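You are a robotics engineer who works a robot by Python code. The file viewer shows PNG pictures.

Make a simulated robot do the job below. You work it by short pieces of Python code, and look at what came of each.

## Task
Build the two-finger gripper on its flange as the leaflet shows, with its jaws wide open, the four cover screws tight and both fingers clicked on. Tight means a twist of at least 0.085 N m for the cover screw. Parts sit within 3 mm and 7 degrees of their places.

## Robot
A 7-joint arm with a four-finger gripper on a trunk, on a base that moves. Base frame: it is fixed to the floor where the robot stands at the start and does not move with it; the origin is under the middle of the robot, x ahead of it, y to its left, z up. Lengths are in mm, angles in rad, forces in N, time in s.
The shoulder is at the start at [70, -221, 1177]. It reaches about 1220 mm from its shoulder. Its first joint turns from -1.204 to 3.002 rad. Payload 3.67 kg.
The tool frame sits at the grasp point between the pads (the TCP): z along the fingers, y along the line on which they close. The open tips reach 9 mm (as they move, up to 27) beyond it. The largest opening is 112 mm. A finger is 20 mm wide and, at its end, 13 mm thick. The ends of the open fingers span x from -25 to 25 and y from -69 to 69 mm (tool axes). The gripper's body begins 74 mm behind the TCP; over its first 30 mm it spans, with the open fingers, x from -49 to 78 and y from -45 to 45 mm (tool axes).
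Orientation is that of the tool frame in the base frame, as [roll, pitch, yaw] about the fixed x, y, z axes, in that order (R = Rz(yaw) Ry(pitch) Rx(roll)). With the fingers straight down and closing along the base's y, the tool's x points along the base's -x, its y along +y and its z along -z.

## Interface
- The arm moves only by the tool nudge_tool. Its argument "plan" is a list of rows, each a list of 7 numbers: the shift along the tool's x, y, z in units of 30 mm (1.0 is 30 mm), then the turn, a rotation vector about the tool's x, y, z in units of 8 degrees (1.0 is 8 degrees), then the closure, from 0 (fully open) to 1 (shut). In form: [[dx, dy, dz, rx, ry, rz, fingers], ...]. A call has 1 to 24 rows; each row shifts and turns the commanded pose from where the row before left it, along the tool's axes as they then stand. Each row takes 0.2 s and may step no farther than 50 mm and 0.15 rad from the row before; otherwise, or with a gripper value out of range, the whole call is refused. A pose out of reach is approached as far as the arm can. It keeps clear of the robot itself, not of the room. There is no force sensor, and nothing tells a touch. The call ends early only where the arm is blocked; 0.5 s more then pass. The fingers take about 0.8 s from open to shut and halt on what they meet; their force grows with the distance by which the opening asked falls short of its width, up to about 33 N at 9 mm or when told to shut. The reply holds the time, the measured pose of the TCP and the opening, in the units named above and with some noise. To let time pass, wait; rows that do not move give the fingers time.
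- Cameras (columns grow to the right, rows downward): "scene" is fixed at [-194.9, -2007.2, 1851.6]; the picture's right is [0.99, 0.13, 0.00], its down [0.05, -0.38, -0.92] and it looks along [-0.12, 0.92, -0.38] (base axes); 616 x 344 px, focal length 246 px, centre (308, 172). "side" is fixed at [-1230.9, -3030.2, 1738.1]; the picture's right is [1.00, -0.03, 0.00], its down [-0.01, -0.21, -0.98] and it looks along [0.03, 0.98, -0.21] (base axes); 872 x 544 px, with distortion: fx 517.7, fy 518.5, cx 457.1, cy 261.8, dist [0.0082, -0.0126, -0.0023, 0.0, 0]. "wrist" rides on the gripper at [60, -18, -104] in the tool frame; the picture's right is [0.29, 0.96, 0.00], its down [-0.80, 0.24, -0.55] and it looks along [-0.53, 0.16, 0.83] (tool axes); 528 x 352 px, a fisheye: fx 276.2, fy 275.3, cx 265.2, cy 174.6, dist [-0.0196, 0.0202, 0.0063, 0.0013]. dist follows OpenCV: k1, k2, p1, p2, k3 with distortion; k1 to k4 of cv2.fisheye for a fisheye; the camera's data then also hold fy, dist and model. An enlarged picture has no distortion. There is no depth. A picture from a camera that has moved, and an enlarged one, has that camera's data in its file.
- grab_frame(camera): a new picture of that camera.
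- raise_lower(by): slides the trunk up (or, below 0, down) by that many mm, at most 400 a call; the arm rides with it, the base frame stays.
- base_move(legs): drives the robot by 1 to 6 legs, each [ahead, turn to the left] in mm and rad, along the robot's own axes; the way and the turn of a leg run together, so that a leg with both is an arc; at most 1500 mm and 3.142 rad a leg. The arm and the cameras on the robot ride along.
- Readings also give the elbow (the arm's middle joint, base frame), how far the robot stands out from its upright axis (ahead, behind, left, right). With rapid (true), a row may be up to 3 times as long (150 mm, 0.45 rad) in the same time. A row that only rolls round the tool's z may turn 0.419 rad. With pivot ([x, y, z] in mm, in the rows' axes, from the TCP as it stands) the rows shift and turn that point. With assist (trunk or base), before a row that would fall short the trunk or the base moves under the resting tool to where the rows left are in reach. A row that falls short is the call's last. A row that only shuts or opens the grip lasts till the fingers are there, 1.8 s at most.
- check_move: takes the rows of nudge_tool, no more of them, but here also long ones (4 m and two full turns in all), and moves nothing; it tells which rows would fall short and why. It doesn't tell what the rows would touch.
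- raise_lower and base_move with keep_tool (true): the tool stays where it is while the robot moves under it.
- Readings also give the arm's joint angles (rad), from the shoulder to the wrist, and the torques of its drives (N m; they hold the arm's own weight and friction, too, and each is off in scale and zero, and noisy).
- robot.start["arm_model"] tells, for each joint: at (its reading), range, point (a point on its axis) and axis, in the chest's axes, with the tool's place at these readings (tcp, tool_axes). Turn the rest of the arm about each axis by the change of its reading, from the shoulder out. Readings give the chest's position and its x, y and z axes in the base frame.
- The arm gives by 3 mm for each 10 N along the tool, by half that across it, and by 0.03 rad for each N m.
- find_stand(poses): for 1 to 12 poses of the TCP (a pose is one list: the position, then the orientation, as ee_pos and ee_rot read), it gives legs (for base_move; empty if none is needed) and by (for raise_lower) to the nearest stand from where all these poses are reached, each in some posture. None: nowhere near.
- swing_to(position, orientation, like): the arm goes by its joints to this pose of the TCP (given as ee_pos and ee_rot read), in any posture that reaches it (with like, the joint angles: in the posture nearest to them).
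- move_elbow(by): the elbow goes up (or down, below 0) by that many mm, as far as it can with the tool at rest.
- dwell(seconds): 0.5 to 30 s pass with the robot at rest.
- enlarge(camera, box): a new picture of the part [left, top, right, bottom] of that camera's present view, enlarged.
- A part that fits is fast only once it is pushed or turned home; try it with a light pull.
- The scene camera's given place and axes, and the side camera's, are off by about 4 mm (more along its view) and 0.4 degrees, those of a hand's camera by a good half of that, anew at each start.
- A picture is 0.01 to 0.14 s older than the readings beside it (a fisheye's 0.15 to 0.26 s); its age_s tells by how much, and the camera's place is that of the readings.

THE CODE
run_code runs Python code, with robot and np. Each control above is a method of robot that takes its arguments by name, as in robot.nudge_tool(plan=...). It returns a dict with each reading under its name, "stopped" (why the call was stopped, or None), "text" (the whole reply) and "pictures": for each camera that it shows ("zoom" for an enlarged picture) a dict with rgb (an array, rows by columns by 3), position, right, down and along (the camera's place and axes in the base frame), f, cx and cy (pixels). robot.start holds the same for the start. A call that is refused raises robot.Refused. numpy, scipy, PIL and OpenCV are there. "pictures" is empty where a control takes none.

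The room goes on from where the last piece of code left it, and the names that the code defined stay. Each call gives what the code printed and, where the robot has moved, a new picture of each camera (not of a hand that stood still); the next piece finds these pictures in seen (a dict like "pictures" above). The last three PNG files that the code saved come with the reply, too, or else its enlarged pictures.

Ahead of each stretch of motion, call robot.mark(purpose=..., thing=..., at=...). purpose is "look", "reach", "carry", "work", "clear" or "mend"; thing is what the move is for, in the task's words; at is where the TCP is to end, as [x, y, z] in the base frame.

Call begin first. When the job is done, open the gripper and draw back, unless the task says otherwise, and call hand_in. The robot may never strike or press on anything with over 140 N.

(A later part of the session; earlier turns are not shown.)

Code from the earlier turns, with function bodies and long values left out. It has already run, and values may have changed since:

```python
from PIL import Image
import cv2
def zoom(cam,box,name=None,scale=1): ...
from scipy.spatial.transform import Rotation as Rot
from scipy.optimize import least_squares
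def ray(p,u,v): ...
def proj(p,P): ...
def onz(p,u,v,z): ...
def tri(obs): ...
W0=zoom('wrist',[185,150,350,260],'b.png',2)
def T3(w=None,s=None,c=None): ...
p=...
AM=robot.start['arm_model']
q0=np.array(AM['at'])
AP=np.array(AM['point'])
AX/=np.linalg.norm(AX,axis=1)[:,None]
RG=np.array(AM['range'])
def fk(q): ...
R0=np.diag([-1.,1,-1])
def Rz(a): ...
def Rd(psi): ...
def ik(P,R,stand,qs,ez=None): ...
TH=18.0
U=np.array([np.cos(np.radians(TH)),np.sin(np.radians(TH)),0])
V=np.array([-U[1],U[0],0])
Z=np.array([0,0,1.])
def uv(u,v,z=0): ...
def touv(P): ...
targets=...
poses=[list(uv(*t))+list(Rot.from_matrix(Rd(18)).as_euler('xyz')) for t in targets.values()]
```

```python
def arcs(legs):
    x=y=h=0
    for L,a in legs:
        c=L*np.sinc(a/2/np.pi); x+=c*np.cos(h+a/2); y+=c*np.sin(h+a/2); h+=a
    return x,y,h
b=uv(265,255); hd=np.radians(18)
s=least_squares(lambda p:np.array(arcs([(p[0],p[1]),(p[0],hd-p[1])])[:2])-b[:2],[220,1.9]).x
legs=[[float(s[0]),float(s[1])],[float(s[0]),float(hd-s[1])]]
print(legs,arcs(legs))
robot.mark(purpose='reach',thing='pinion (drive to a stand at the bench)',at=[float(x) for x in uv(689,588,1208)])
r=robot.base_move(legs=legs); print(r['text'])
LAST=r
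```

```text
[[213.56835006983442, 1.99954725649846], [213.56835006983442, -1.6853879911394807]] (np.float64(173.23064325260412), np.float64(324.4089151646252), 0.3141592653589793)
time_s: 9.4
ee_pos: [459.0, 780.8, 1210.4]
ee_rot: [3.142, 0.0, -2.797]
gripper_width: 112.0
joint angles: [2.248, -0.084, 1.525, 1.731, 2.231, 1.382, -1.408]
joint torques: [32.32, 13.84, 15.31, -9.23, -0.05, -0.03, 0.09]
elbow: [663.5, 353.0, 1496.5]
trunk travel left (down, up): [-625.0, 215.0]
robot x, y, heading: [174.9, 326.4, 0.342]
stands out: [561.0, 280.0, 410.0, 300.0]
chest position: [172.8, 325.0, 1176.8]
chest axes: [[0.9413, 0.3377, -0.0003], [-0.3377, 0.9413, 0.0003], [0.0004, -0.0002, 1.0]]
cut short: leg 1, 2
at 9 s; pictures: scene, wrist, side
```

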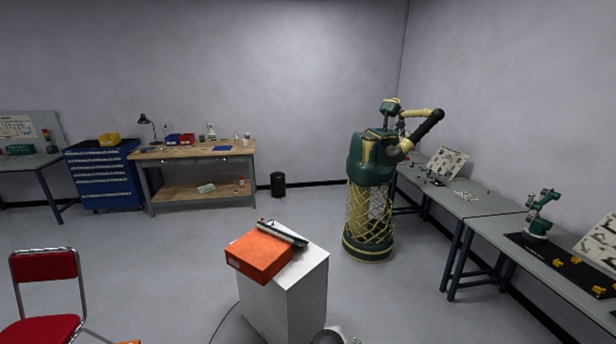

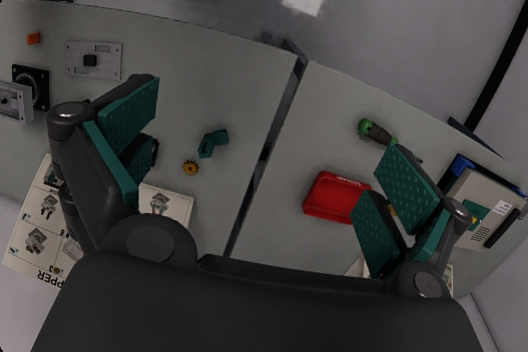

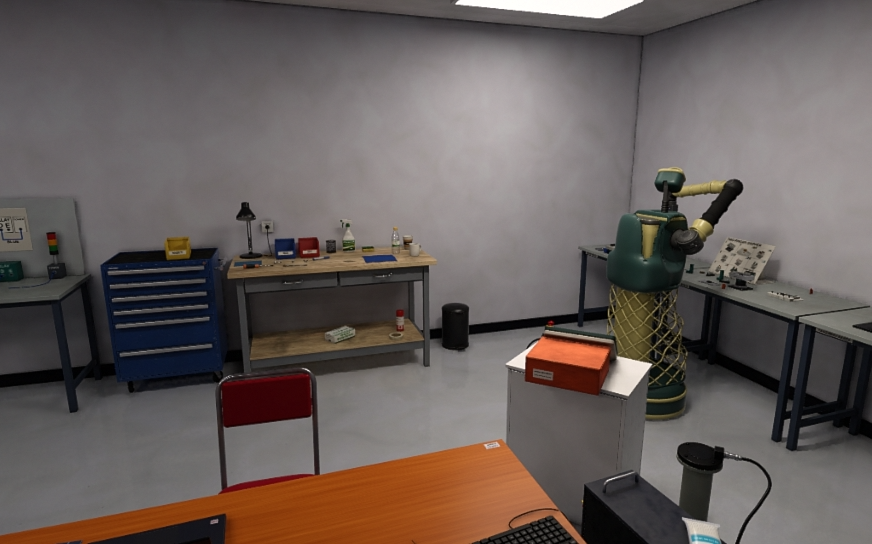

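```python
p=seen['wrist'];print({k:v for k,v in p.items() if k!='rgb'})
def campose(p):
    # tool pose implied by the camera's data
    Rc=np.stack([p['right'],p['down'],p['along']],1)
    u,s,vt=np.linalg.svd(Rc);Rc=u@vt
    return Rc,np.array(p['position'],float)
Rc,pc=campose(robot.start['pictures']['wrist'])
Rt=Rot.from_euler('xyz',robot.start['ee_rot']).as_matrix()
print(np.round(Rt.T@Rc,4).T.tolist(),Rt.T@(pc-robot.start['ee_pos']))
Rc,pc=campose(p)
Rt=Rot.from_euler('xyz',r['ee_rot']).as_matrix()
print(np.round(Rt.T@Rc,4).T.tolist(),Rt.T@(pc-r['ee_pos']))
W1a=zoom('wrist',[160,110,248,198],'a.png',2)
W1b=zoom('wrist',[0,20,135,140],'b.png',2)
W1c=zoom('wrist',[0,150,100,290],'c.png',2)
```

```text
{'position': array([ 409.7,  744. , 1314.1]), 'right': array([-0.59,  0.8 , -0.  ]), 'down': array([0.67, 0.5 , 0.55]), 'along': array([ 0.45,  0.33, -0.83]), 'f': 276.2, 'cx': 265.2, 'cy': 174.6, 'fy': 275.3, 'dist': array([-0.02,  0.02,  0.01,  0.  ]), 'model': 'fisheye', 'age_s': 0.16}
[[0.2888, 0.9574, -0.0006], [-0.7978, 0.2403, -0.553], [-0.5293, 0.1602, 0.8332]] [  60.51  -19.13 -104.89]
[[0.2877, 0.9577, 0.0003], [-0.7978, 0.2398, -0.5531], [-0.5298, 0.1589, 0.8331]] [  58.83  -18.02 -103.69]
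at 9 s; pictures: a.png, b.png, c.png
```

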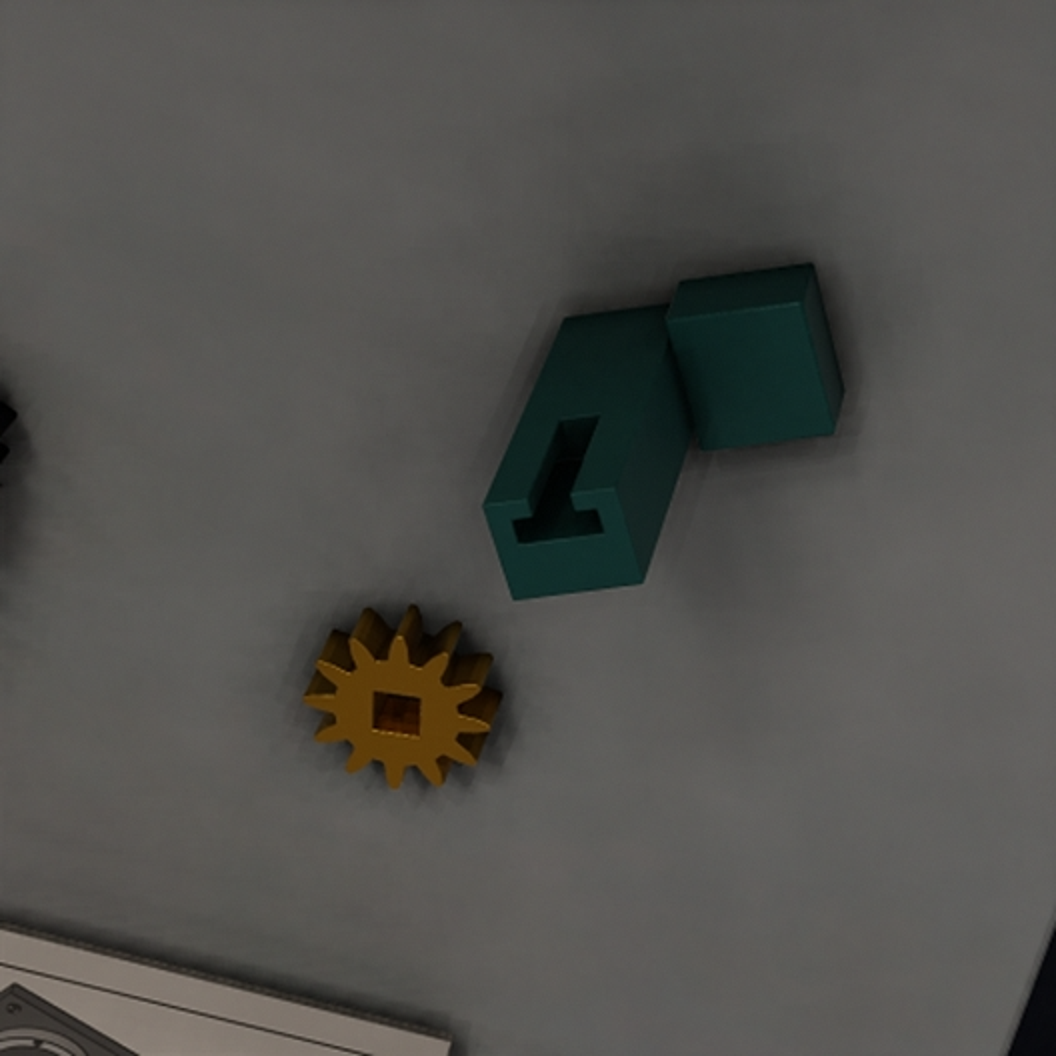

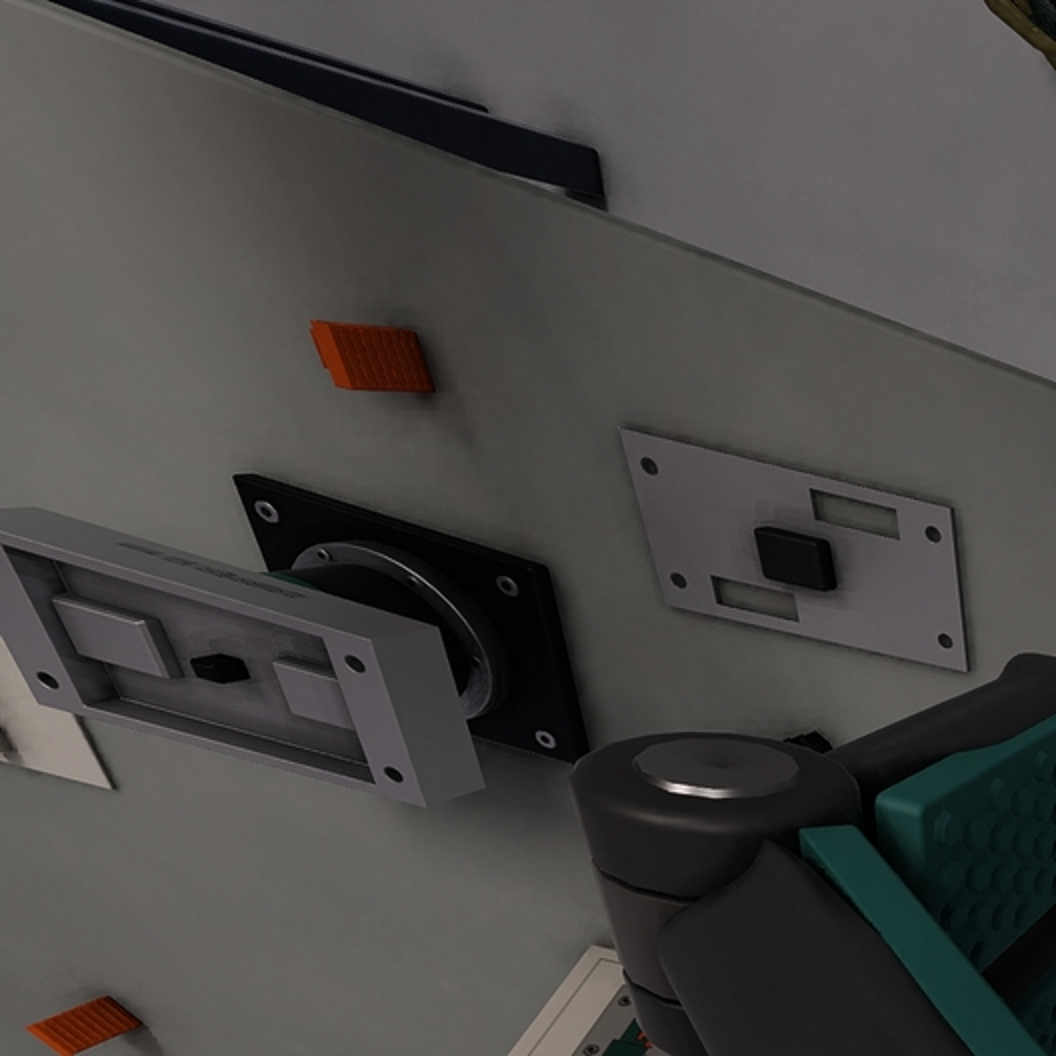

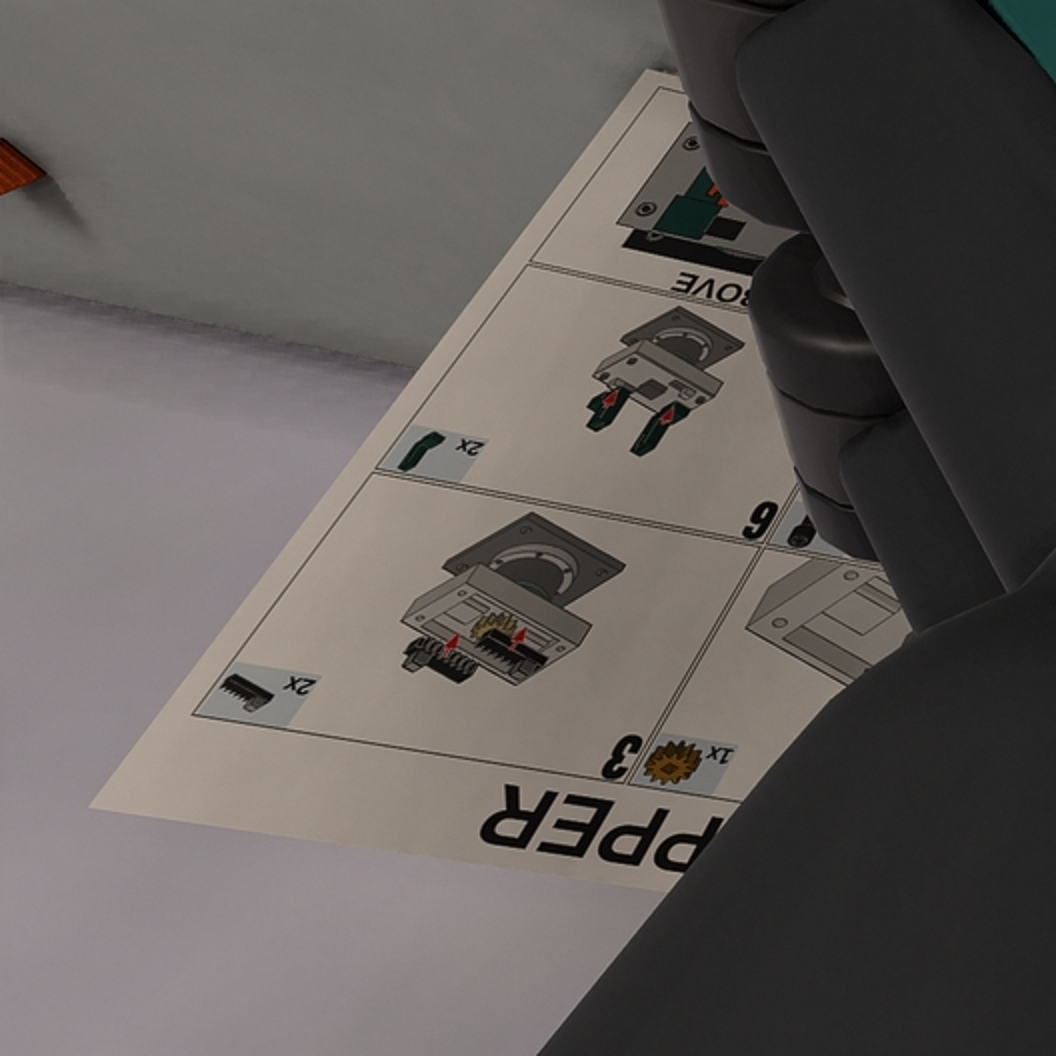

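```python
def t2(a,b): 
    P,e=tri([(W0,a[0]/2,a[1]/2),(W1b,b[0]/2,b[1]/2)]); return touv(P),e
for n,a,b in [('cov h1',(594,297),(649,466)),('cov h2',(943,262),(933,534)),('cov h3',(940,374),(945,640)),('cov h4',(606,406),(678,580)),
 ('cov c1',(566,266),(621,428)),('cov c2',(970,225),(951,507)),('cov c3',(964,400),(967,671)),('cov c4',(585,435),(667,605)),
 ('hs h2',(440,672),(354,663)),('hs h3',(446,770),(394,773)),('hs h4',(100,774),(47,680)),('hs c2',(468,645),(371,640)),('hs c3',(472,793),(424,808)),
 ('base s1',(156,481),(266,511)),('base s2',(413,477),(506,585)),('pocket2',(414,657),(324,638)),('pocket3',(422,783),(374,783)),('pocket4',(130,787),(79,707))]:
    print(n,*t2(a,b))
print(touv(onz(W1a,397/2,713/2,820)))
```

```text
cov h1 [757.81 208.06 823.1 ] [2.31, 2.31]
cov h2 [745.88 329.24 823.  ] [2.28, 2.28]
cov h3 [793.19 334.   823.41] [2.17, 2.17]
cov h4 [805.32 212.84 823.31] [2.27, 2.27]
cov c1 [745.82 198.16 821.92] [2.57, 2.57]
cov c2 [731.76 336.92 822.06] [2.29, 2.29]
cov c3 [805.16 344.28 823.33] [2.19, 2.19]
cov c4 [819.54 205.18 822.22] [2.4, 2.4]
hs h2 [845.26 153.44 917.26] [1.95, 1.95]
hs h3 [893.02 153.5  917.04] [1.69, 1.69]
hs h4 [892.98  31.56 917.13] [2.03, 2.03]
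hs c2 [832.73 163.27 917.55] [1.94, 1.94]
hs c3 [905.95 162.01 917.29] [2.45, 2.45]
base s1 [831.04  44.4  830.41] [1.91, 1.91]
base s2 [830.85 140.78 830.97] [2.06, 2.06]
pocket2 [838.15 145.12 917.12] [1.86, 1.86]
pocket3 [900.15 144.57 917.23] [2.25, 2.25]
pocket4 [900.27  40.95 918.  ] [2.96, 2.96]
[969.01 524.97 820.  ]
at 9 s; pictures: none, as the robot has not moved
```

```python
W1d=zoom('wrist',[0,80,66,130],'a.png',2)
print(W1d['f'])
def rect(p,z,u0,u1,v0,v1,res=0.1,name=None,grid=10,gain=1.0,gamma=1.0):
    """top view of plane z in bench axes: picture up = +U, picture left = +V"""
    us=np.arange(u1,u0,-res);vs=np.arange(v1,v0,-res)
    UU,VV=np.meshgrid(us,vs,indexing='ij')
    P=UU[...,None]*U+VV[...,None]*V+z*Z
    q=proj(p,P.reshape(-1,3)).reshape(len(us),len(vs),2).astype(np.float32)
    im=cv2.remap(p['rgb'],q[...,0]-0.5,q[...,1]-0.5,cv2.INTER_CUBIC)
    im=(np.clip((im/255.*gain),0,1)**gamma*255).astype(np.uint8)
    if grid:
        for u in np.arange(np.ceil(u0/grid)*grid,u1,grid):
            y=int(round((u1-u)/res)); cv2.line(im,(0,y),(12,y),(255,255,0),1); cv2.putText(im,'%g'%u,(14,y+4),0,0.4,(255,255,0),1)
        for v in np.arange(np.ceil(v0/grid)*grid,v1,grid):
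            x=int(round((v1-v)/res)); cv2.line(im,(x,0),(x,12),(255,255,0),1); cv2.putText(im,'%g'%v,(x-10,24),0,0.4,(255,255,0),1)
    if name: Image.fromarray(im).save(name)
    return im
rect(W1a,830,935,990,500,555,0.06,'b.png',gain=1.6);
rect(W0,917,825,915,15,170,0.14,'c.png',gain=1.6);
```

```text
870.3
at 9 s; pictures: a.png, b.png, c.png
```

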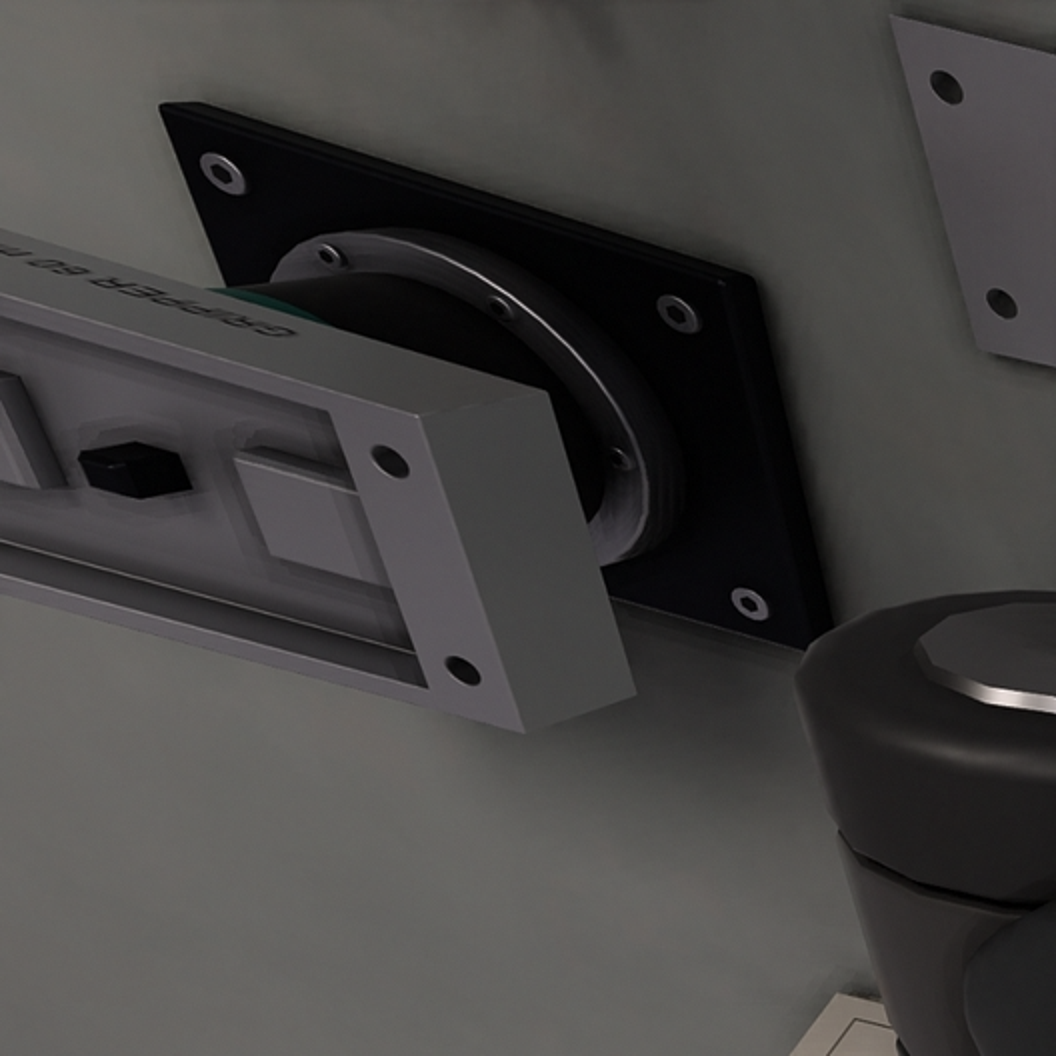

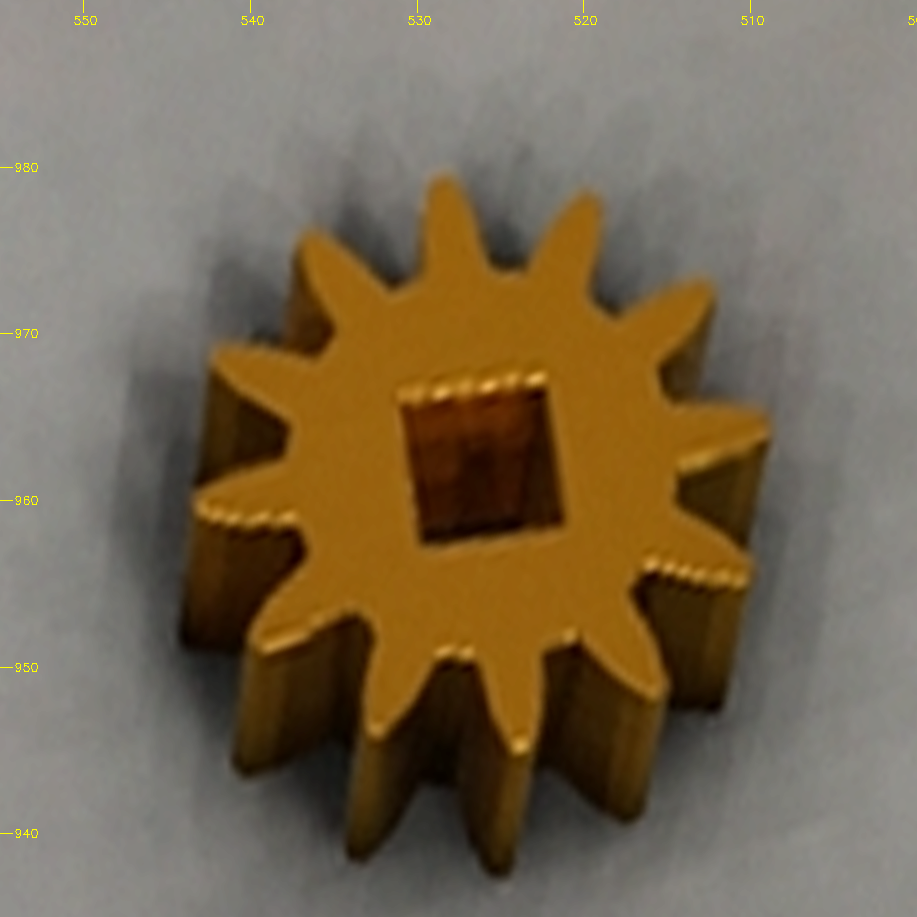

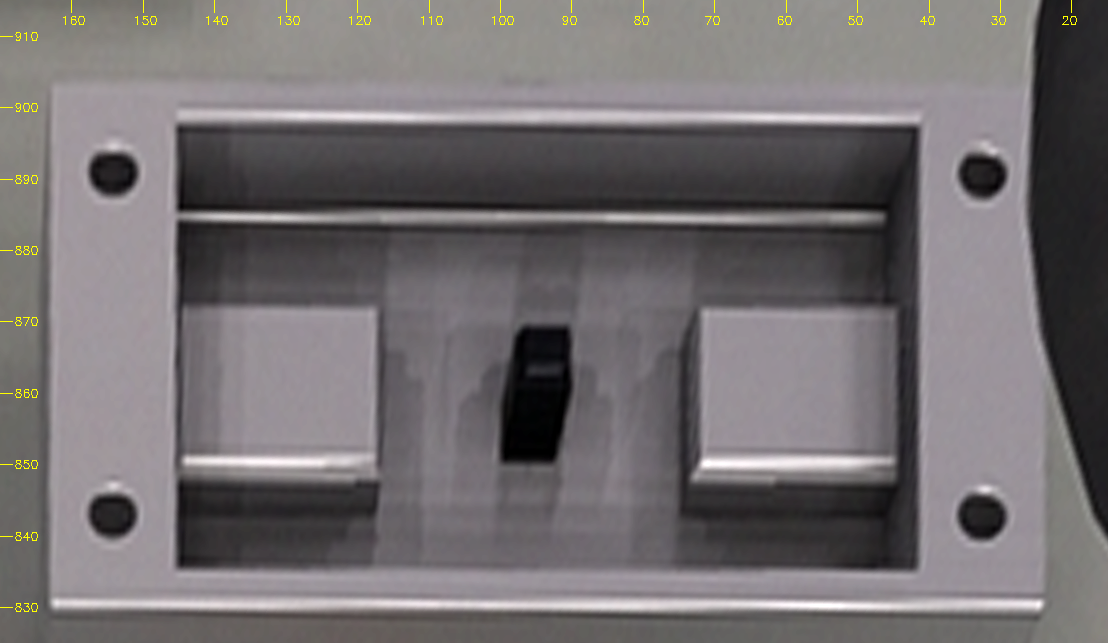

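```python
Mc=np.array([[0.2882,0.9576,0.0],[-0.7978,0.2401,-0.5530],[-0.5295,0.1594,0.8332]]).T
u_,s_,vt_=np.linalg.svd(Mc);Mc=u_@vt_
mc=np.array([60.,-18,-104])
def toolpose(p):
    Rc,pc=campose(p);Rt=Rc@Mc.T
    return pc-Rt@mc,Rt
def yaw_of(R):
    return np.degrees(np.arctan2(-R[1,0],-R[0,0]))
LOG=[]
P_,R_=toolpose(seen['wrist'])
CMD=dict(P=P_.copy(),R=R_.copy(),c=0.0)
print(touv(P_),yaw_of(R_))
def rows_for(poses,P,R):
    rows=[]
    for Pn,Rn,c in poses:
        d=R.T@(Pn-P)/30; rv=Rot.from_matrix(R.T@Rn).as_rotvec()/np.radians(8)
        rows.append([float(x) for x in (*d,*rv,c)]);P,R=Pn,Rn
    return rows
def seg(P,R,c,Pn,Rn,cn,step=45,rstep=0.14,ease=True,nmin=1,dyaw=None):
    rv=Rot.from_matrix(Rn@R.T).as_rotvec()
    if dyaw is not None:
        rv=Rot.from_matrix(Rn@(Rz(dyaw)@R).T).as_rotvec()
    tot=np.linalg.norm(rv)+(abs(np.radians(dyaw)) if dyaw is not None else 0)
    n=max(np.linalg.norm(Pn-P)/step,tot/rstep)
    k=max(nmin,int(np.ceil(n-1e-9)))
    w=np.ones(k)
    if ease and n>2.0:
        k=max(nmin,int(np.ceil(n+1.0)));w=np.ones(k);w[0]=w[-1]=0.5
    s=np.cumsum(w)/w.sum()
    return [(P+(Pn-P)*t,Rot.from_rotvec(rv*t).as_matrix()@(Rz(dyaw*t) if dyaw is not None else np.eye(3))@R,c+(cn-c)*t) for t in s]
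def status(r):
    p=r['pictures'].get('wrist') or robot.grab_frame(camera='wrist')['pictures']['wrist']
    P,R=toolpose(p)
    e=Rot.from_matrix(R@CMD['R'].T).as_rotvec()
    LOG.append(dict(P=P,R=R,cP=CMD['P'].copy(),cR=CMD['R'].copy(),ee=np.array(r['ee_pos']),er=np.array(r['ee_rot']),q=np.array(r['joint angles']),tq=np.array(r['joint torques']),w=r['gripper_width'],c=CMD['c'],t=r['time_s']))
    print('t',r['time_s'],'cam-tcp',touv(P),'yaw %.2f'%yaw_of(R),'err',touv(P-CMD['P']),'rot err(deg)',np.degrees(touv(e)),'ee-cam',touv(np.array(r['ee_pos'])-P),'w',r['gripper_width'],'stopped',r['stopped'])
    print('   q',np.array(r['joint angles']),'tq',np.array(r['joint torques']),'elbow',touv(r['elbow']))
    return P,R
def run(poses,**kw):
    global LAST
    for i in range(0,len(poses),24):
        part=poses[i:i+24]
        r=robot.nudge_tool(plan=rows_for(part,CMD['P'],CMD['R']),**kw);LAST=r
        CMD['P'],CMD['R'],CMD['c']=part[-1][0].copy(),part[-1][1].copy(),part[-1][2]
        extra=[l for l in r['text'].split('\n') if l.split(':')[0] not in ('time_s','ee_pos','ee_rot','gripper_width','joint angles','joint torques','elbow','trunk travel left (down, up)','robot x, y, heading','stands out','chest position','chest axes')]
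        if extra: print('NOTE',extra)
        if r['stopped']: 
            status(r); raise RuntimeError('stopped '+str(r['stopped']))
    status(r); return r
def path(*wps):
    """wps: dicts with P,R,c and options of seg"""
    P,R,c=CMD['P'],CMD['R'],CMD['c'];out=[]
    for w in wps:
        w=dict(w);Pn=np.array(w.pop('P',P),float);Rn=w.pop('R',R);cn=w.pop('c',c)
        out+=seg(P,R,c,Pn,Rn,cn,**w);P,R,c=Pn,Rn,cn
    return out
def check(poses):
    print(robot.check_move(plan=rows_for(poses[:24],CMD['P'],CMD['R']))['text'])
def mark(purpose,thing,P): robot.mark(purpose=purpose,thing=thing,at=[float(round(x,1)) for x in P])
tgt=uv(962,526,935)
ps=path(dict(P=tgt,R=Rd(25.8),c=0.55))
check(ps)
mark('reach','pinion',uv(962,526,848))
r=run(ps); print(list(r['pictures']))
```

```text
[ 679.02  600.7  1210.1 ] 19.713058582645335
every row is in reach
NOTE ["joints allow a turn about the tool's z of: [4.189, -1.047]"]
t 12.3 cam-tcp [958.46 524.99 932.83] yaw 25.82 err [-3.54 -1.01 -2.17] rot err(deg) [0.15 0.04 0.02] ee-cam [ 0.08  0.94 -0.63] w 50.0 stopped None
   q [ 1.85  0.01  1.18  1.48  1.91  1.22 -1.89] tq [48.15  4.57 16.96 -4.65 -0.22 -0.05  0.12] elbow [ 842.76   84.82 1307.7 ]
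[]
at 12 s; pictures: scene, wrist, side
```

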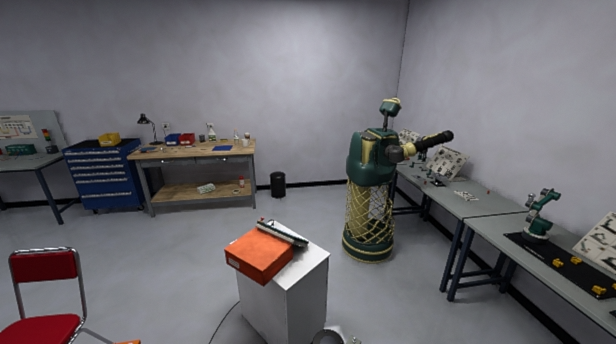

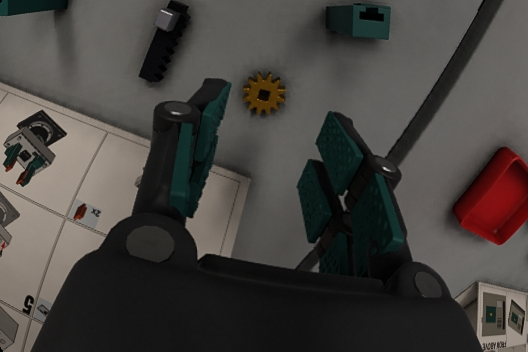

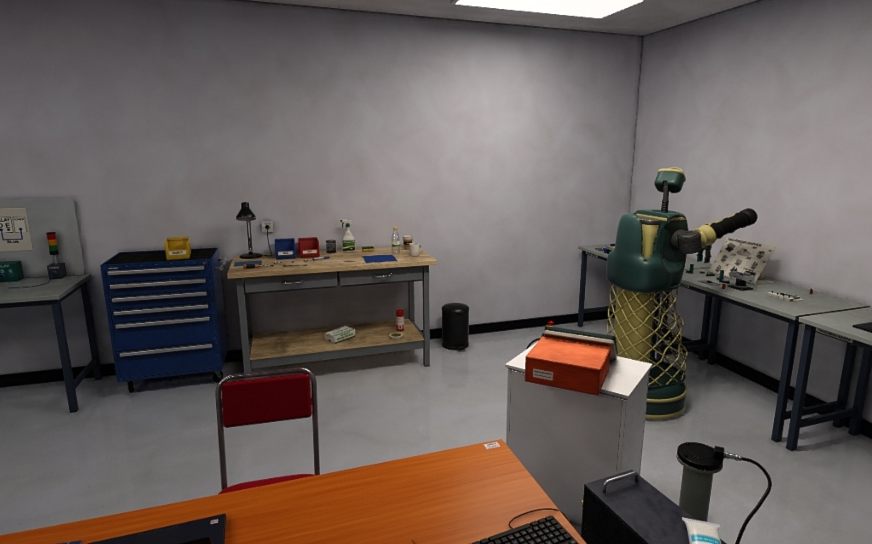

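```python
def wrist():
    return robot.grab_frame(camera='wrist')['pictures']['wrist']
def now():
    P,R=toolpose(wrist()); return P,R
for i in range(2):
    P,R=now();print(touv(P),yaw_of(R))
def zat(P,half=33,name=None,scale=2,cam='wrist',base=None):
    b=base if base is not None else robot.grab_frame(camera=cam)['pictures'][cam]
    u,v=proj(b,P);H,W=b['rgb'].shape[:2]
    box=[int(max(0,u-half)),int(max(0,v-half)),int(min(W,u+half)),int(min(H,v+half))]
    return zoom(cam,box,name,scale)
W2a=zoom('wrist',[195,60,365,200],'a.png',2)
W2b=zat(uv(962,526,830),44)
rect(W2b,830,935,990,500,555,0.06,'b.png',gain=1.6);
W2c=zoom('wrist',[110,0,215,95],'c.png',2)
```

```text
[958.46 524.99 932.83] 25.817782375500446
[958.46 524.99 932.83] 25.817782375500446
at 12 s; pictures: a.png, b.png, c.png
```

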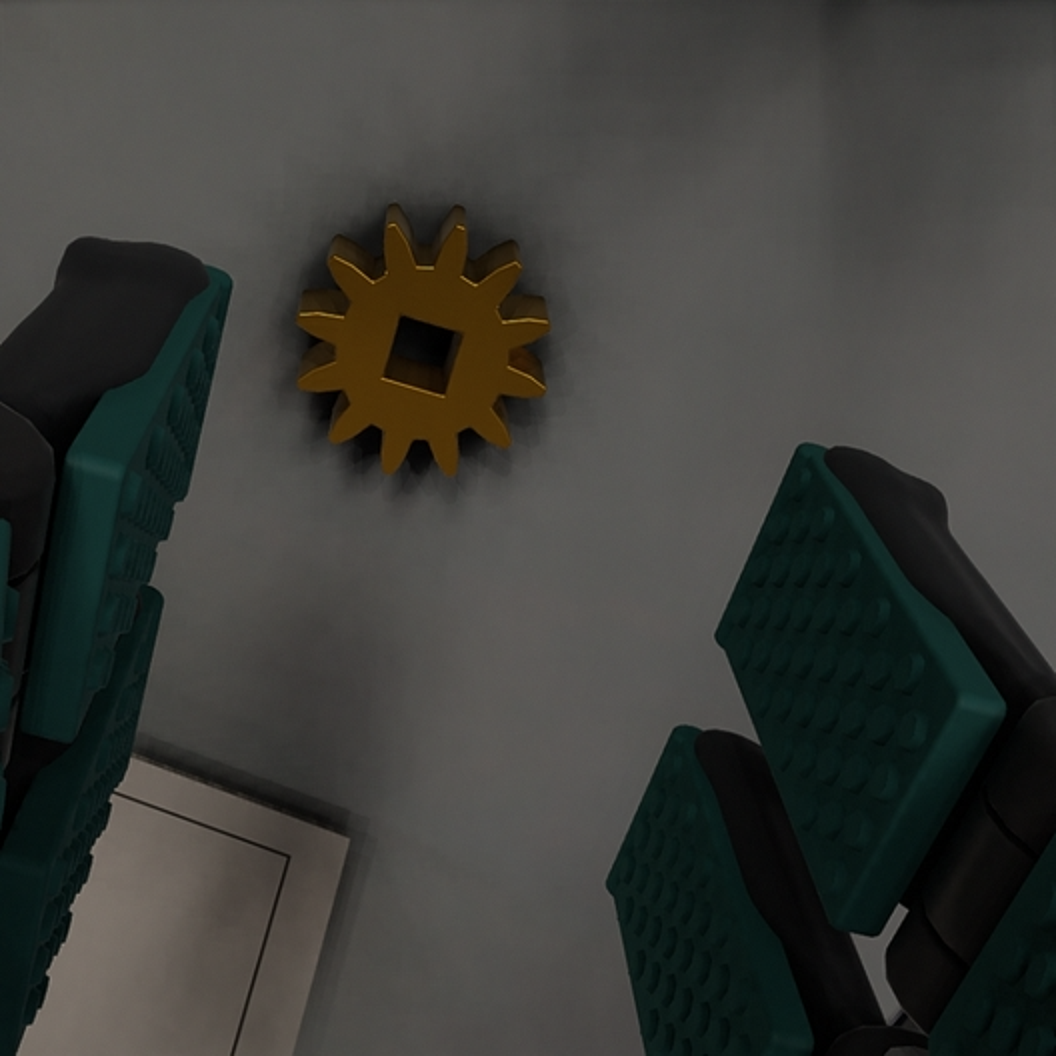

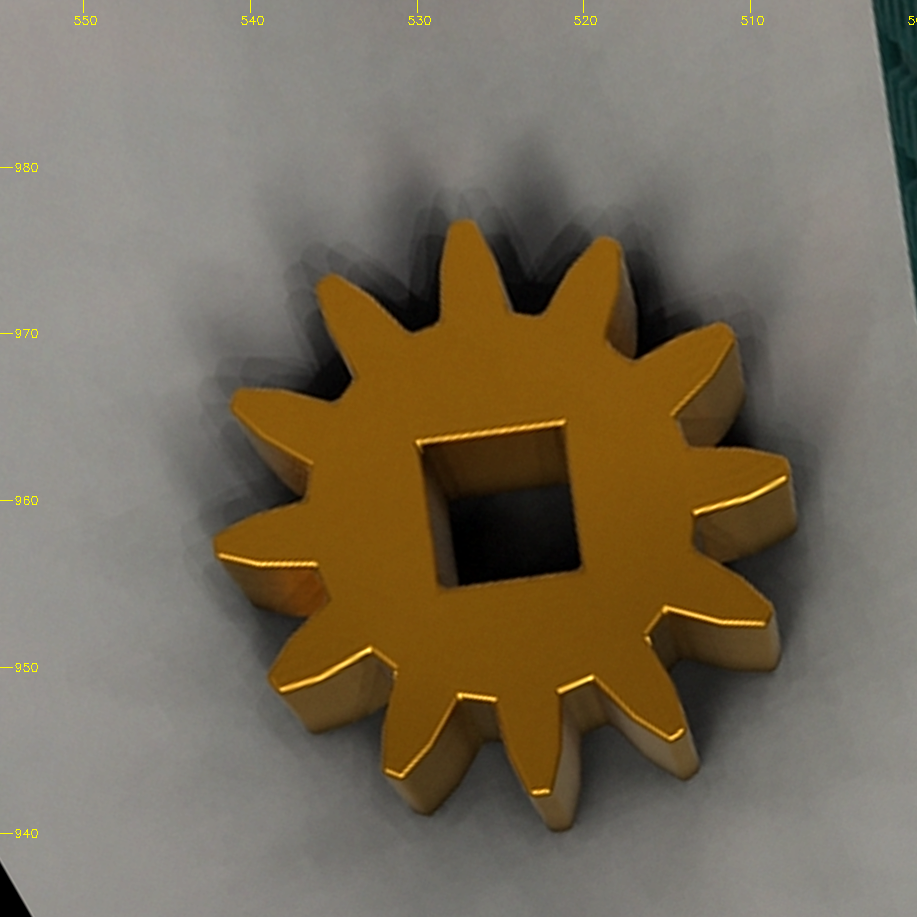

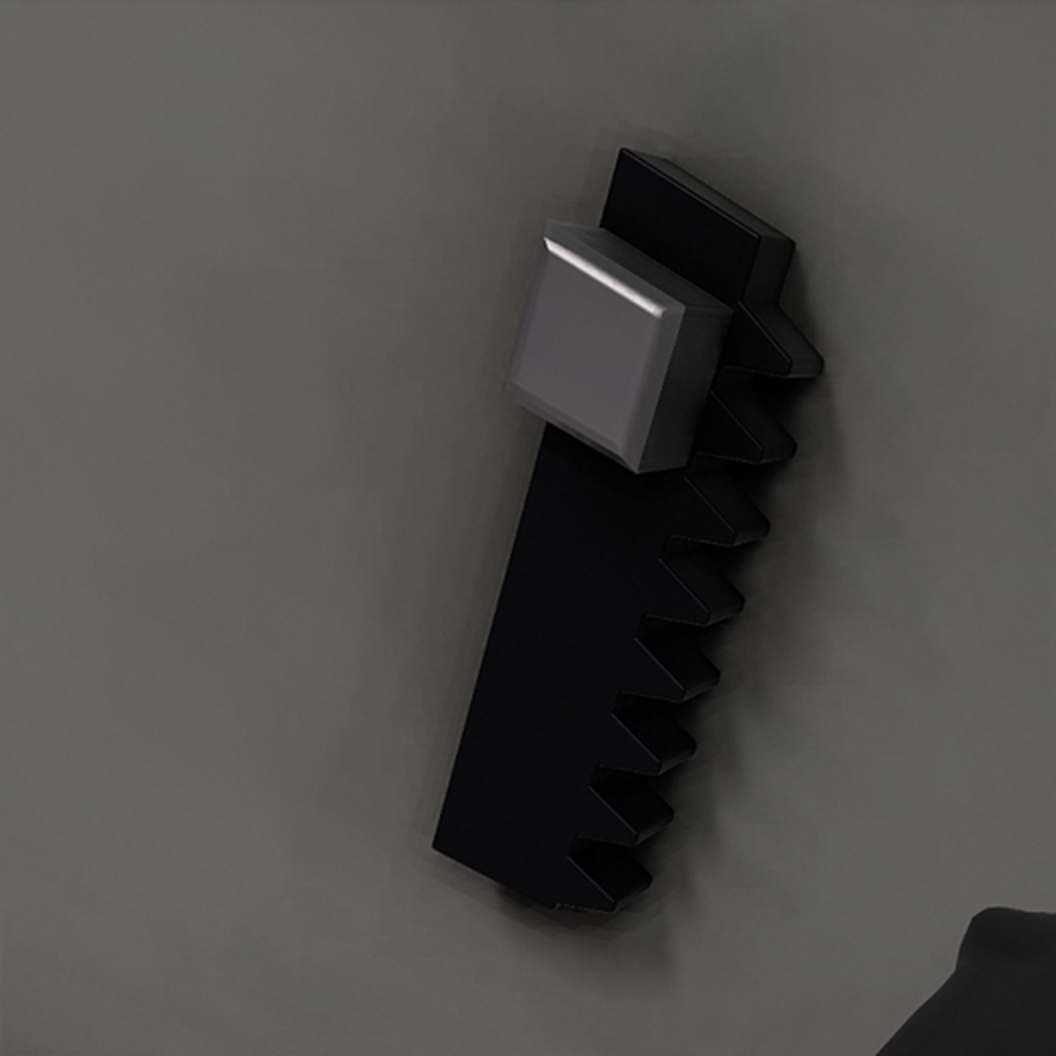

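```python
def tray(p,u,v):
    o,d=ray(p,u,v);P,R=toolpose(p);return R.T@(o-P),R.T@d
def tplane(p,u,v,ax,val):
    o,d=tray(p,u,v);return o+d*(val-o[ax])/d[ax]
for (u,v),x in [((803,443),25),((715,637),5),((678,725),-5),((606,885),-25),((1004,712),25),((866,936),5)]:
    print('R',x,tplane(W2a,u/2,v/2,1,25),tplane(W2a,u/2,v/2,0,x))
for (u,v),x in [((233,272),25),((187,497),5),((163,590),-5),((127,470),25)]:
    print('L',x,tplane(W2a,u/2,v/2,0,x))
p0=robot.start['pictures']['wrist']
for (u,v),x,y in [((1172,430),25,56),((1121,521),5,56),((1093,569),-5,56),((1047,648),-25,56),((479,232),25,-56),((466,352),5,-56),((457,407),-5,-56),((452,510),-25,-56)]:
    print('open',x,y,tplane(p0,u/3,v/3,1,y),tplane(p0,u/3,v/3,2,9))
def big(cam,box,name,gain=1.0,scale=2):
    p=zoom(cam,box); im=np.clip(p['rgb']*gain,0,255).astype(np.uint8)
    Image.fromarray(im).resize((int(im.shape[1]*scale),int(im.shape[0]*scale)),Image.BICUBIC).save(name); return p
W2d=big('wrist',[285,100,375,190],'a.png',2.2)
W2e=big('wrist',[180,70,270,160],'b.png',2.2)
W2f=big('wrist',[0,80,110,220],'c.png',1.3)
```

```text
R 25 [25.32 25.   20.56] [25.   25.4  21.72]
R 5 [ 6.39 25.   20.73] [ 5.   26.12 23.97]
R -5 [-2.76 25.   20.07] [-5.   26.54 24.5 ]
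R -25 [-21.9   25.    20.03] [-25.    26.63  24.72]
R 25 [ 28.14  25.   -29.14] [ 25.    29.24 -21.76]
R 5 [ 11.02  25.   -28.36] [  5.    30.28 -19.07]
L 25 [ 25.   -23.6   21.29]
L 5 [  5.   -23.27  22.52]
L -5 [ -5.   -23.58  23.97]
L 25 [ 25.   -24.91 -22.12]
open 25 56 [24.4  56.    6.89] [23.72 57.41  9.  ]
open 5 56 [ 5.87 56.    7.1 ] [ 4.94 57.27  9.  ]
open -5 56 [-4.73 56.    7.13] [-5.82 57.25  9.  ]
open -25 56 [-23.42  56.     6.52] [-25.29  57.66   9.  ]
open 25 -56 [ 21.96 -56.    13.56] [ 23.43 -54.53   9.  ]
open 5 -56 [  0.82 -56.    15.41] [  4.   -53.96   9.  ]
open -5 -56 [ -8.66 -56.    13.71] [ -5.91 -54.48   9.  ]
open -25 -56 [-31.2  -56.    15.65] [-26.14 -53.89   9.  ]
at 12 s; pictures: a.png, b.png, c.png
```

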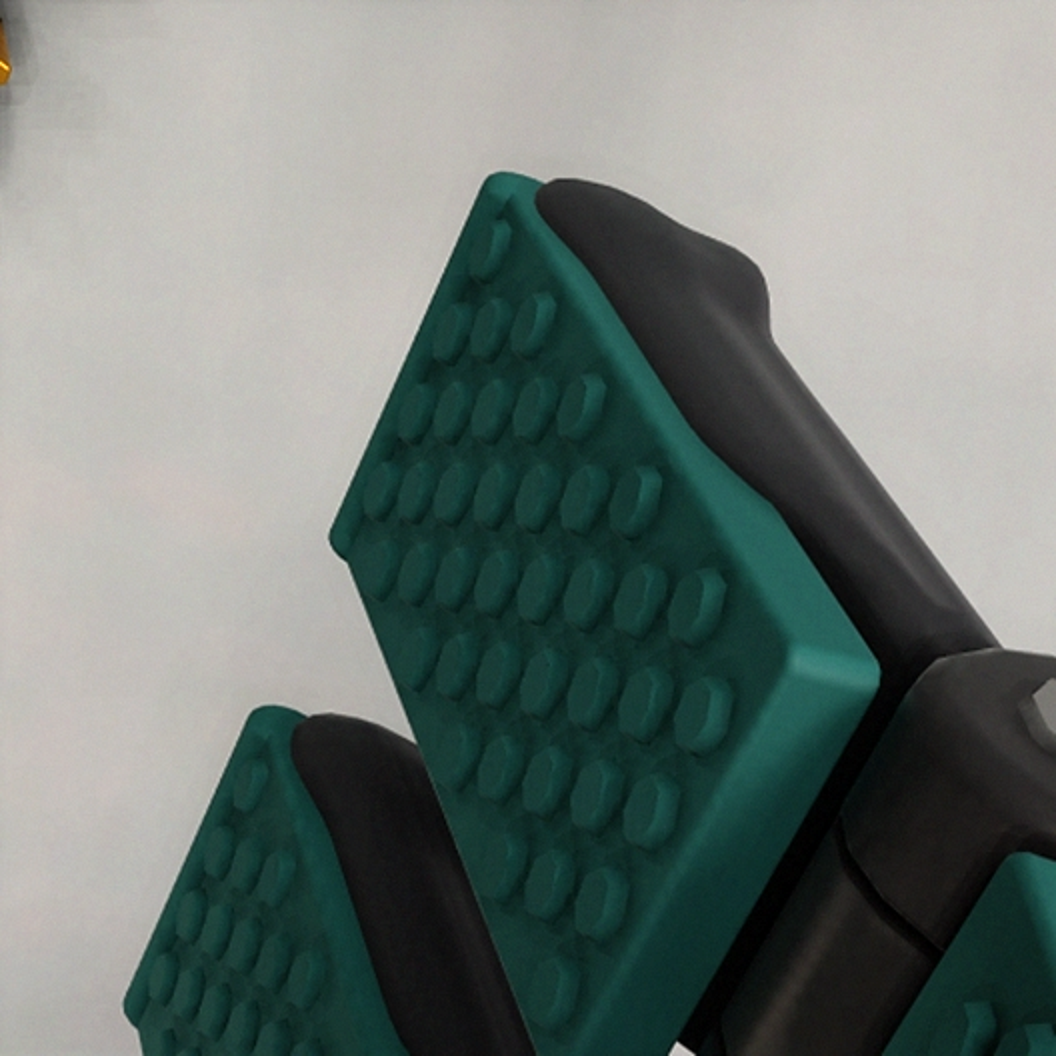

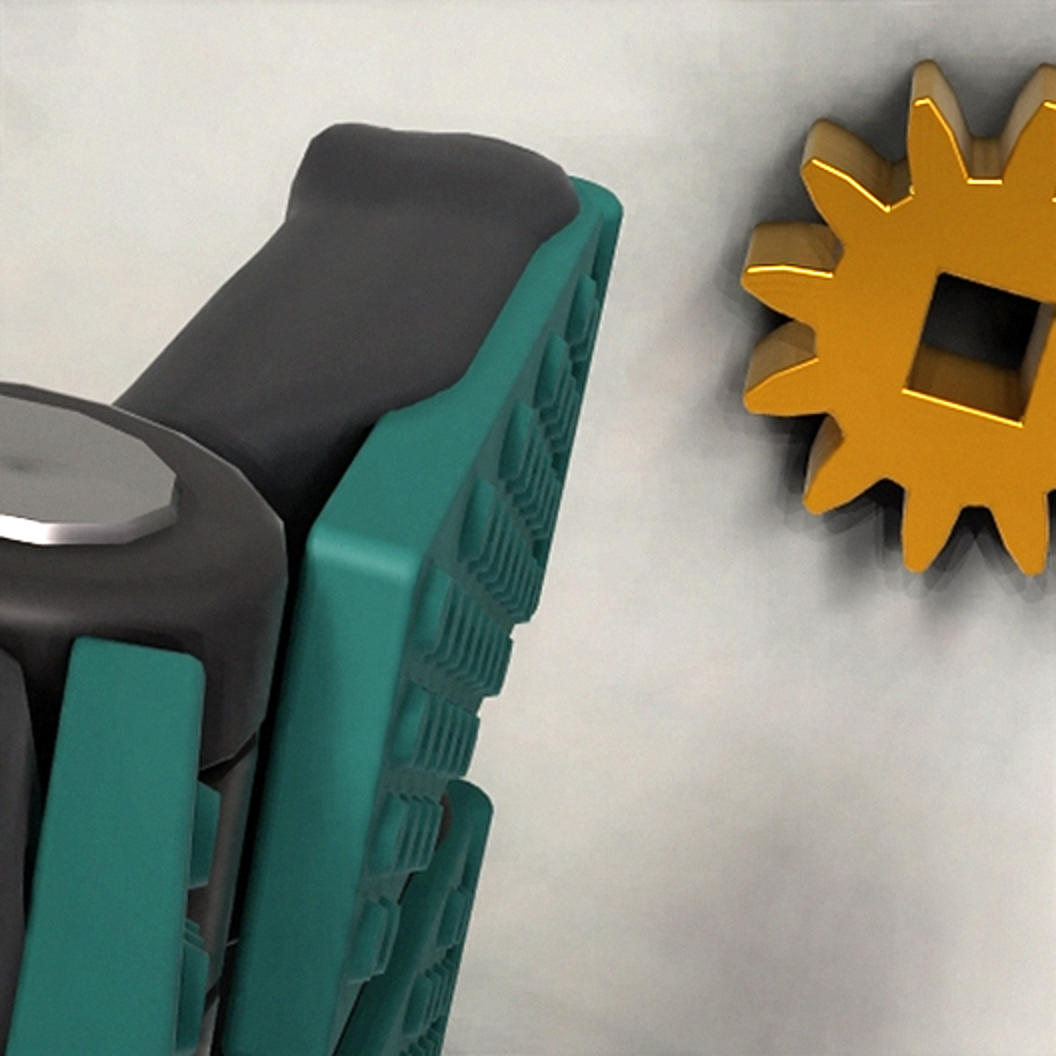

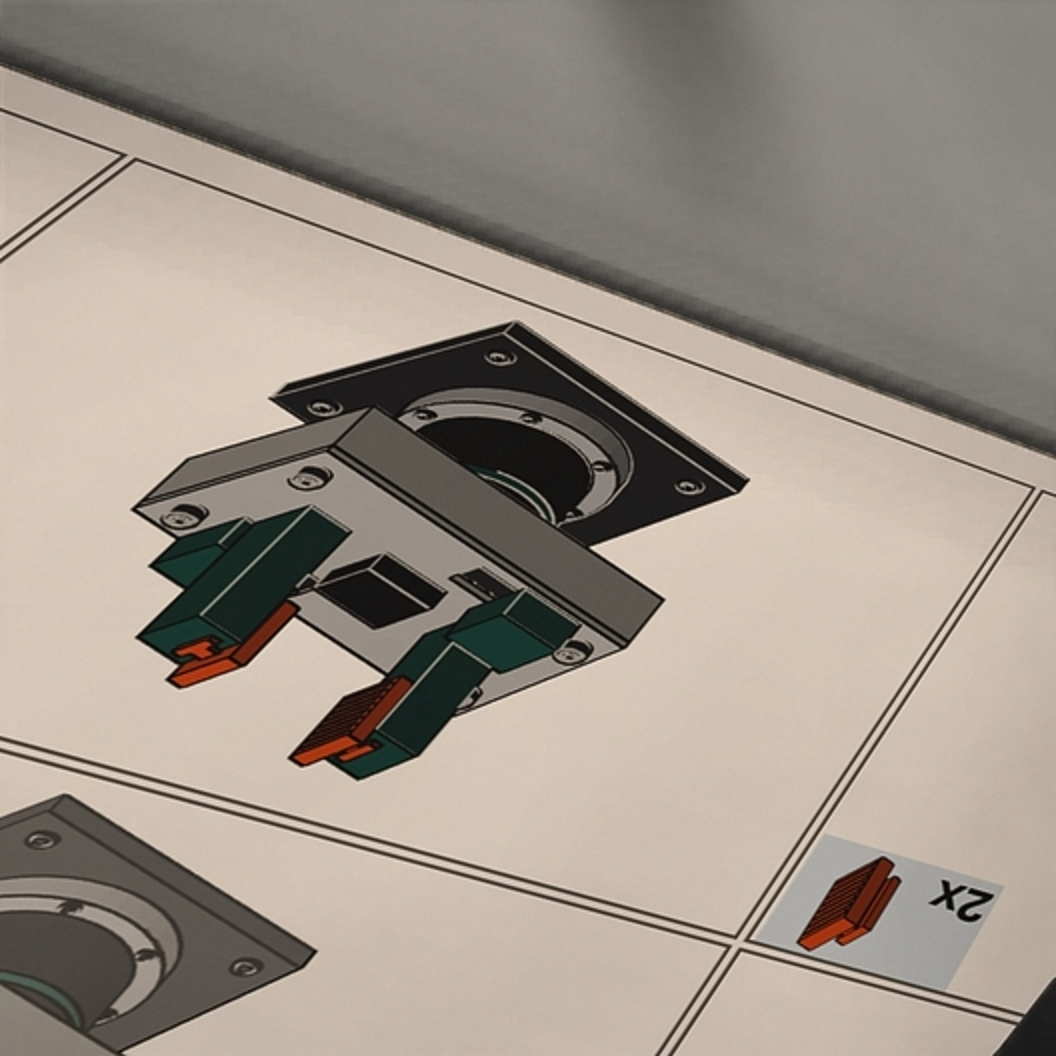

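```python
CAL=np.zeros(6)   # shift (mm) and turn (rad) of the wrist camera, tool axes
def is_wrist(p): return np.linalg.norm(np.array(p['position'])-[-194.9,-2007.2,1851.6])>5 and np.linalg.norm(np.array(p['position'])-[-1230.9,-3030.2,1738.1])>5
_ray0,_proj0=ray,proj
def fixed(p,cal=None):
    if not is_wrist(p): return p
    cal=CAL if cal is None else cal
    P,R=toolpose(p); Rc=R@Rot.from_rotvec(cal[3:]).as_matrix()@Mc
    q=dict(p);q['position']=P+R@(mc+cal[:3]);q['right'],q['down'],q['along']=Rc.T
    return q
def ray(p,u,v,cal=None): return _ray0(fixed(p,cal),u,v)
def proj(p,P,cal=None): return _proj0(fixed(p,cal),P)
def rpx(p,z,u0,u1,v0,v1,res,x,y):
    """picture point of a pixel of a rect() view"""
    return proj(p,uv(u1-y*res,v1-x*res,z))
OBS=[]  # (name,pic,u,v)
for n,a,b in [('cov h1',(594,297),(649,466)),('cov h2',(943,262),(933,534)),('cov h3',(940,374),(945,640)),('cov h4',(606,406),(678,580)),
 ('hs h2',(440,672),(354,663)),('hs h3',(446,770),(394,773)),('hs h4',(100,774),(47,680)),
 ('base s1',(156,481),(266,511)),('base s2',(413,477),(506,585))]:
    OBS+= [(n,W0,a[0]/2,a[1]/2),(n,W1b,b[0]/2,b[1]/2)]
OBS+=[('pin',W1a,*rpx(W1a,830,935,990,500,555,0.06,483,462)),('pin',W2b,*rpx(W2b,830,935,990,500,555,0.06,501,506))]
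OBS+=[('leafc',W1a,451/2,1041/2),('leafc',W2a,351/2,838/2)]
FOBS=[]  # finger corners: (pic,u,v,x,side,width key)
for (u,v),x,s in [((1172,430),24.7,1),((1121,521),5.3,1),((1093,569),-5.3,1),((1047,648),-24.7,1),((479,232),24.7,-1),((466,352),5.3,-1),((457,407),-5.3,-1),((452,510),-24.7,-1)]:
    FOBS.append((p0,u/3,v/3,x,s,112))
for pic,(u,v),x,s in [(W2d,(491,173),24.7,1),(W2d,(329,541),5.3,1),(W2d,(254,707),-5.3,1),(W2d,(122,1010),-24.7,1),(W2e,(624,203),24.7,-1),(W2e,(530,622),5.3,-1),(W2e,(494,800),-5.3,-1)]:
    FOBS.append((pic,u/2,v/2,x,s,50))
def calibrate(verbose=True,wf=1.0):
    names=sorted({o[0] for o in OBS}); ws=sorted({f[5] for f in FOBS})
    X0=[tri([(p,u,v) for n,p,u,v in OBS if n==k])[0] for k in names]
    pre=[(names.index(n),*toolpose(p),Mc@np.array(np.stack([p['right'],p['down'],p['along']])@_ray0(p,u,v)[1])) for n,p,u,v in OBS]
    pref=[(Mc@np.array(np.stack([p['right'],p['down'],p['along']])@_ray0(p,u,v)[1]),x,s,ws.index(w)) for p,u,v,x,s,w in FOBS]
    def f(x):
        cal=x[:6];fz=x[6:6+2*len(ws)].reshape(-1,2);X=x[6+2*len(ws):].reshape(-1,3);Rr=Rot.from_rotvec(cal[3:]).as_matrix();res=[]
        for i,P,R,d in pre:
            q=R.T@(X[i]-P)-mc-cal[:3];d=Rr@d;dist=np.linalg.norm(q)
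            res+=list(np.cross(d,q)/(0.08+dist*0.0005))
        for d,xx,s,k in pref:
            q=np.array([xx,s*fz[k,0],fz[k,1]])-mc-cal[:3];res+=list(wf*np.cross(Rr@d,q)/0.35)
        for k,w in enumerate(ws):
            res.append((fz[k,0]-w/2)/0.5)
            if w==112: res.append((fz[k,1]-9)/0.5)
        res+=list(cal[:3]/2.0)+list(cal[3:]/0.004)
        return np.array(res)
    x0=np.r_[CAL,np.array([[w/2,20] for w in ws]).ravel(),np.array(X0).ravel()]
    s=least_squares(f,x0,x_scale=np.r_[[1,1,1,.003,.003,.003],np.ones(len(x0)-6)],loss='soft_l1')
    cov=np.linalg.inv(s.jac.T@s.jac);sd=np.sqrt(np.diag(cov))
    X=dict(zip(names,s.x[6+2*len(ws):].reshape(-1,3)))
    print('cal',s.x[:3],np.degrees(s.x[3:6]),'sd',sd[:3],np.degrees(sd[3:6]),'rms',np.sqrt(np.mean(s.fun**2)))
    print('fingers',{w:s.x[6+2*k:8+2*k] for k,w in enumerate(ws)})
    CAL[:]=s.x[:6]
    if verbose:
        for k in names: print(k,touv(X[k]),tri([(p,u,v) for n,p,u,v in OBS if n==k])[1])
    return X
X=calibrate()
```

```text
cal [ 0.98 -1.47 -0.2 ] [-0.21  0.11  0.55] sd [0.4  0.31 0.75] [0.09 0.11 0.06] rms 0.49950931626443246
fingers {50: array([25.04, 25.14]), 112: array([55.9 ,  9.01])}
base s1 [825.13  42.72 830.26] [0.1, 0.1]
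base s2 [826.02 138.74 830.89] [0.0, 0.0]
cov h1 [753.86 206.64 823.26] [0.19, 0.19]
cov h2 [743.2  327.78 823.51] [0.13, 0.13]
cov h3 [790.48 332.04 823.83] [0.02, 0.02]
cov h4 [801.32 210.93 823.41] [0.16, 0.16]
hs h2 [840.63 150.8  917.  ] [0.01, 0.01]
hs h3 [888.33 150.36 916.68] [0.24, 0.24]
hs h4 [886.79  28.95 916.63] [0.17, 0.17]
leafc [1038.21  545.82  825.12] [0.13, 0.13]
pin [958.18 523.3  831.66] [0.02, 0.02]
at 12 s; pictures: none, as the robot has not moved
```

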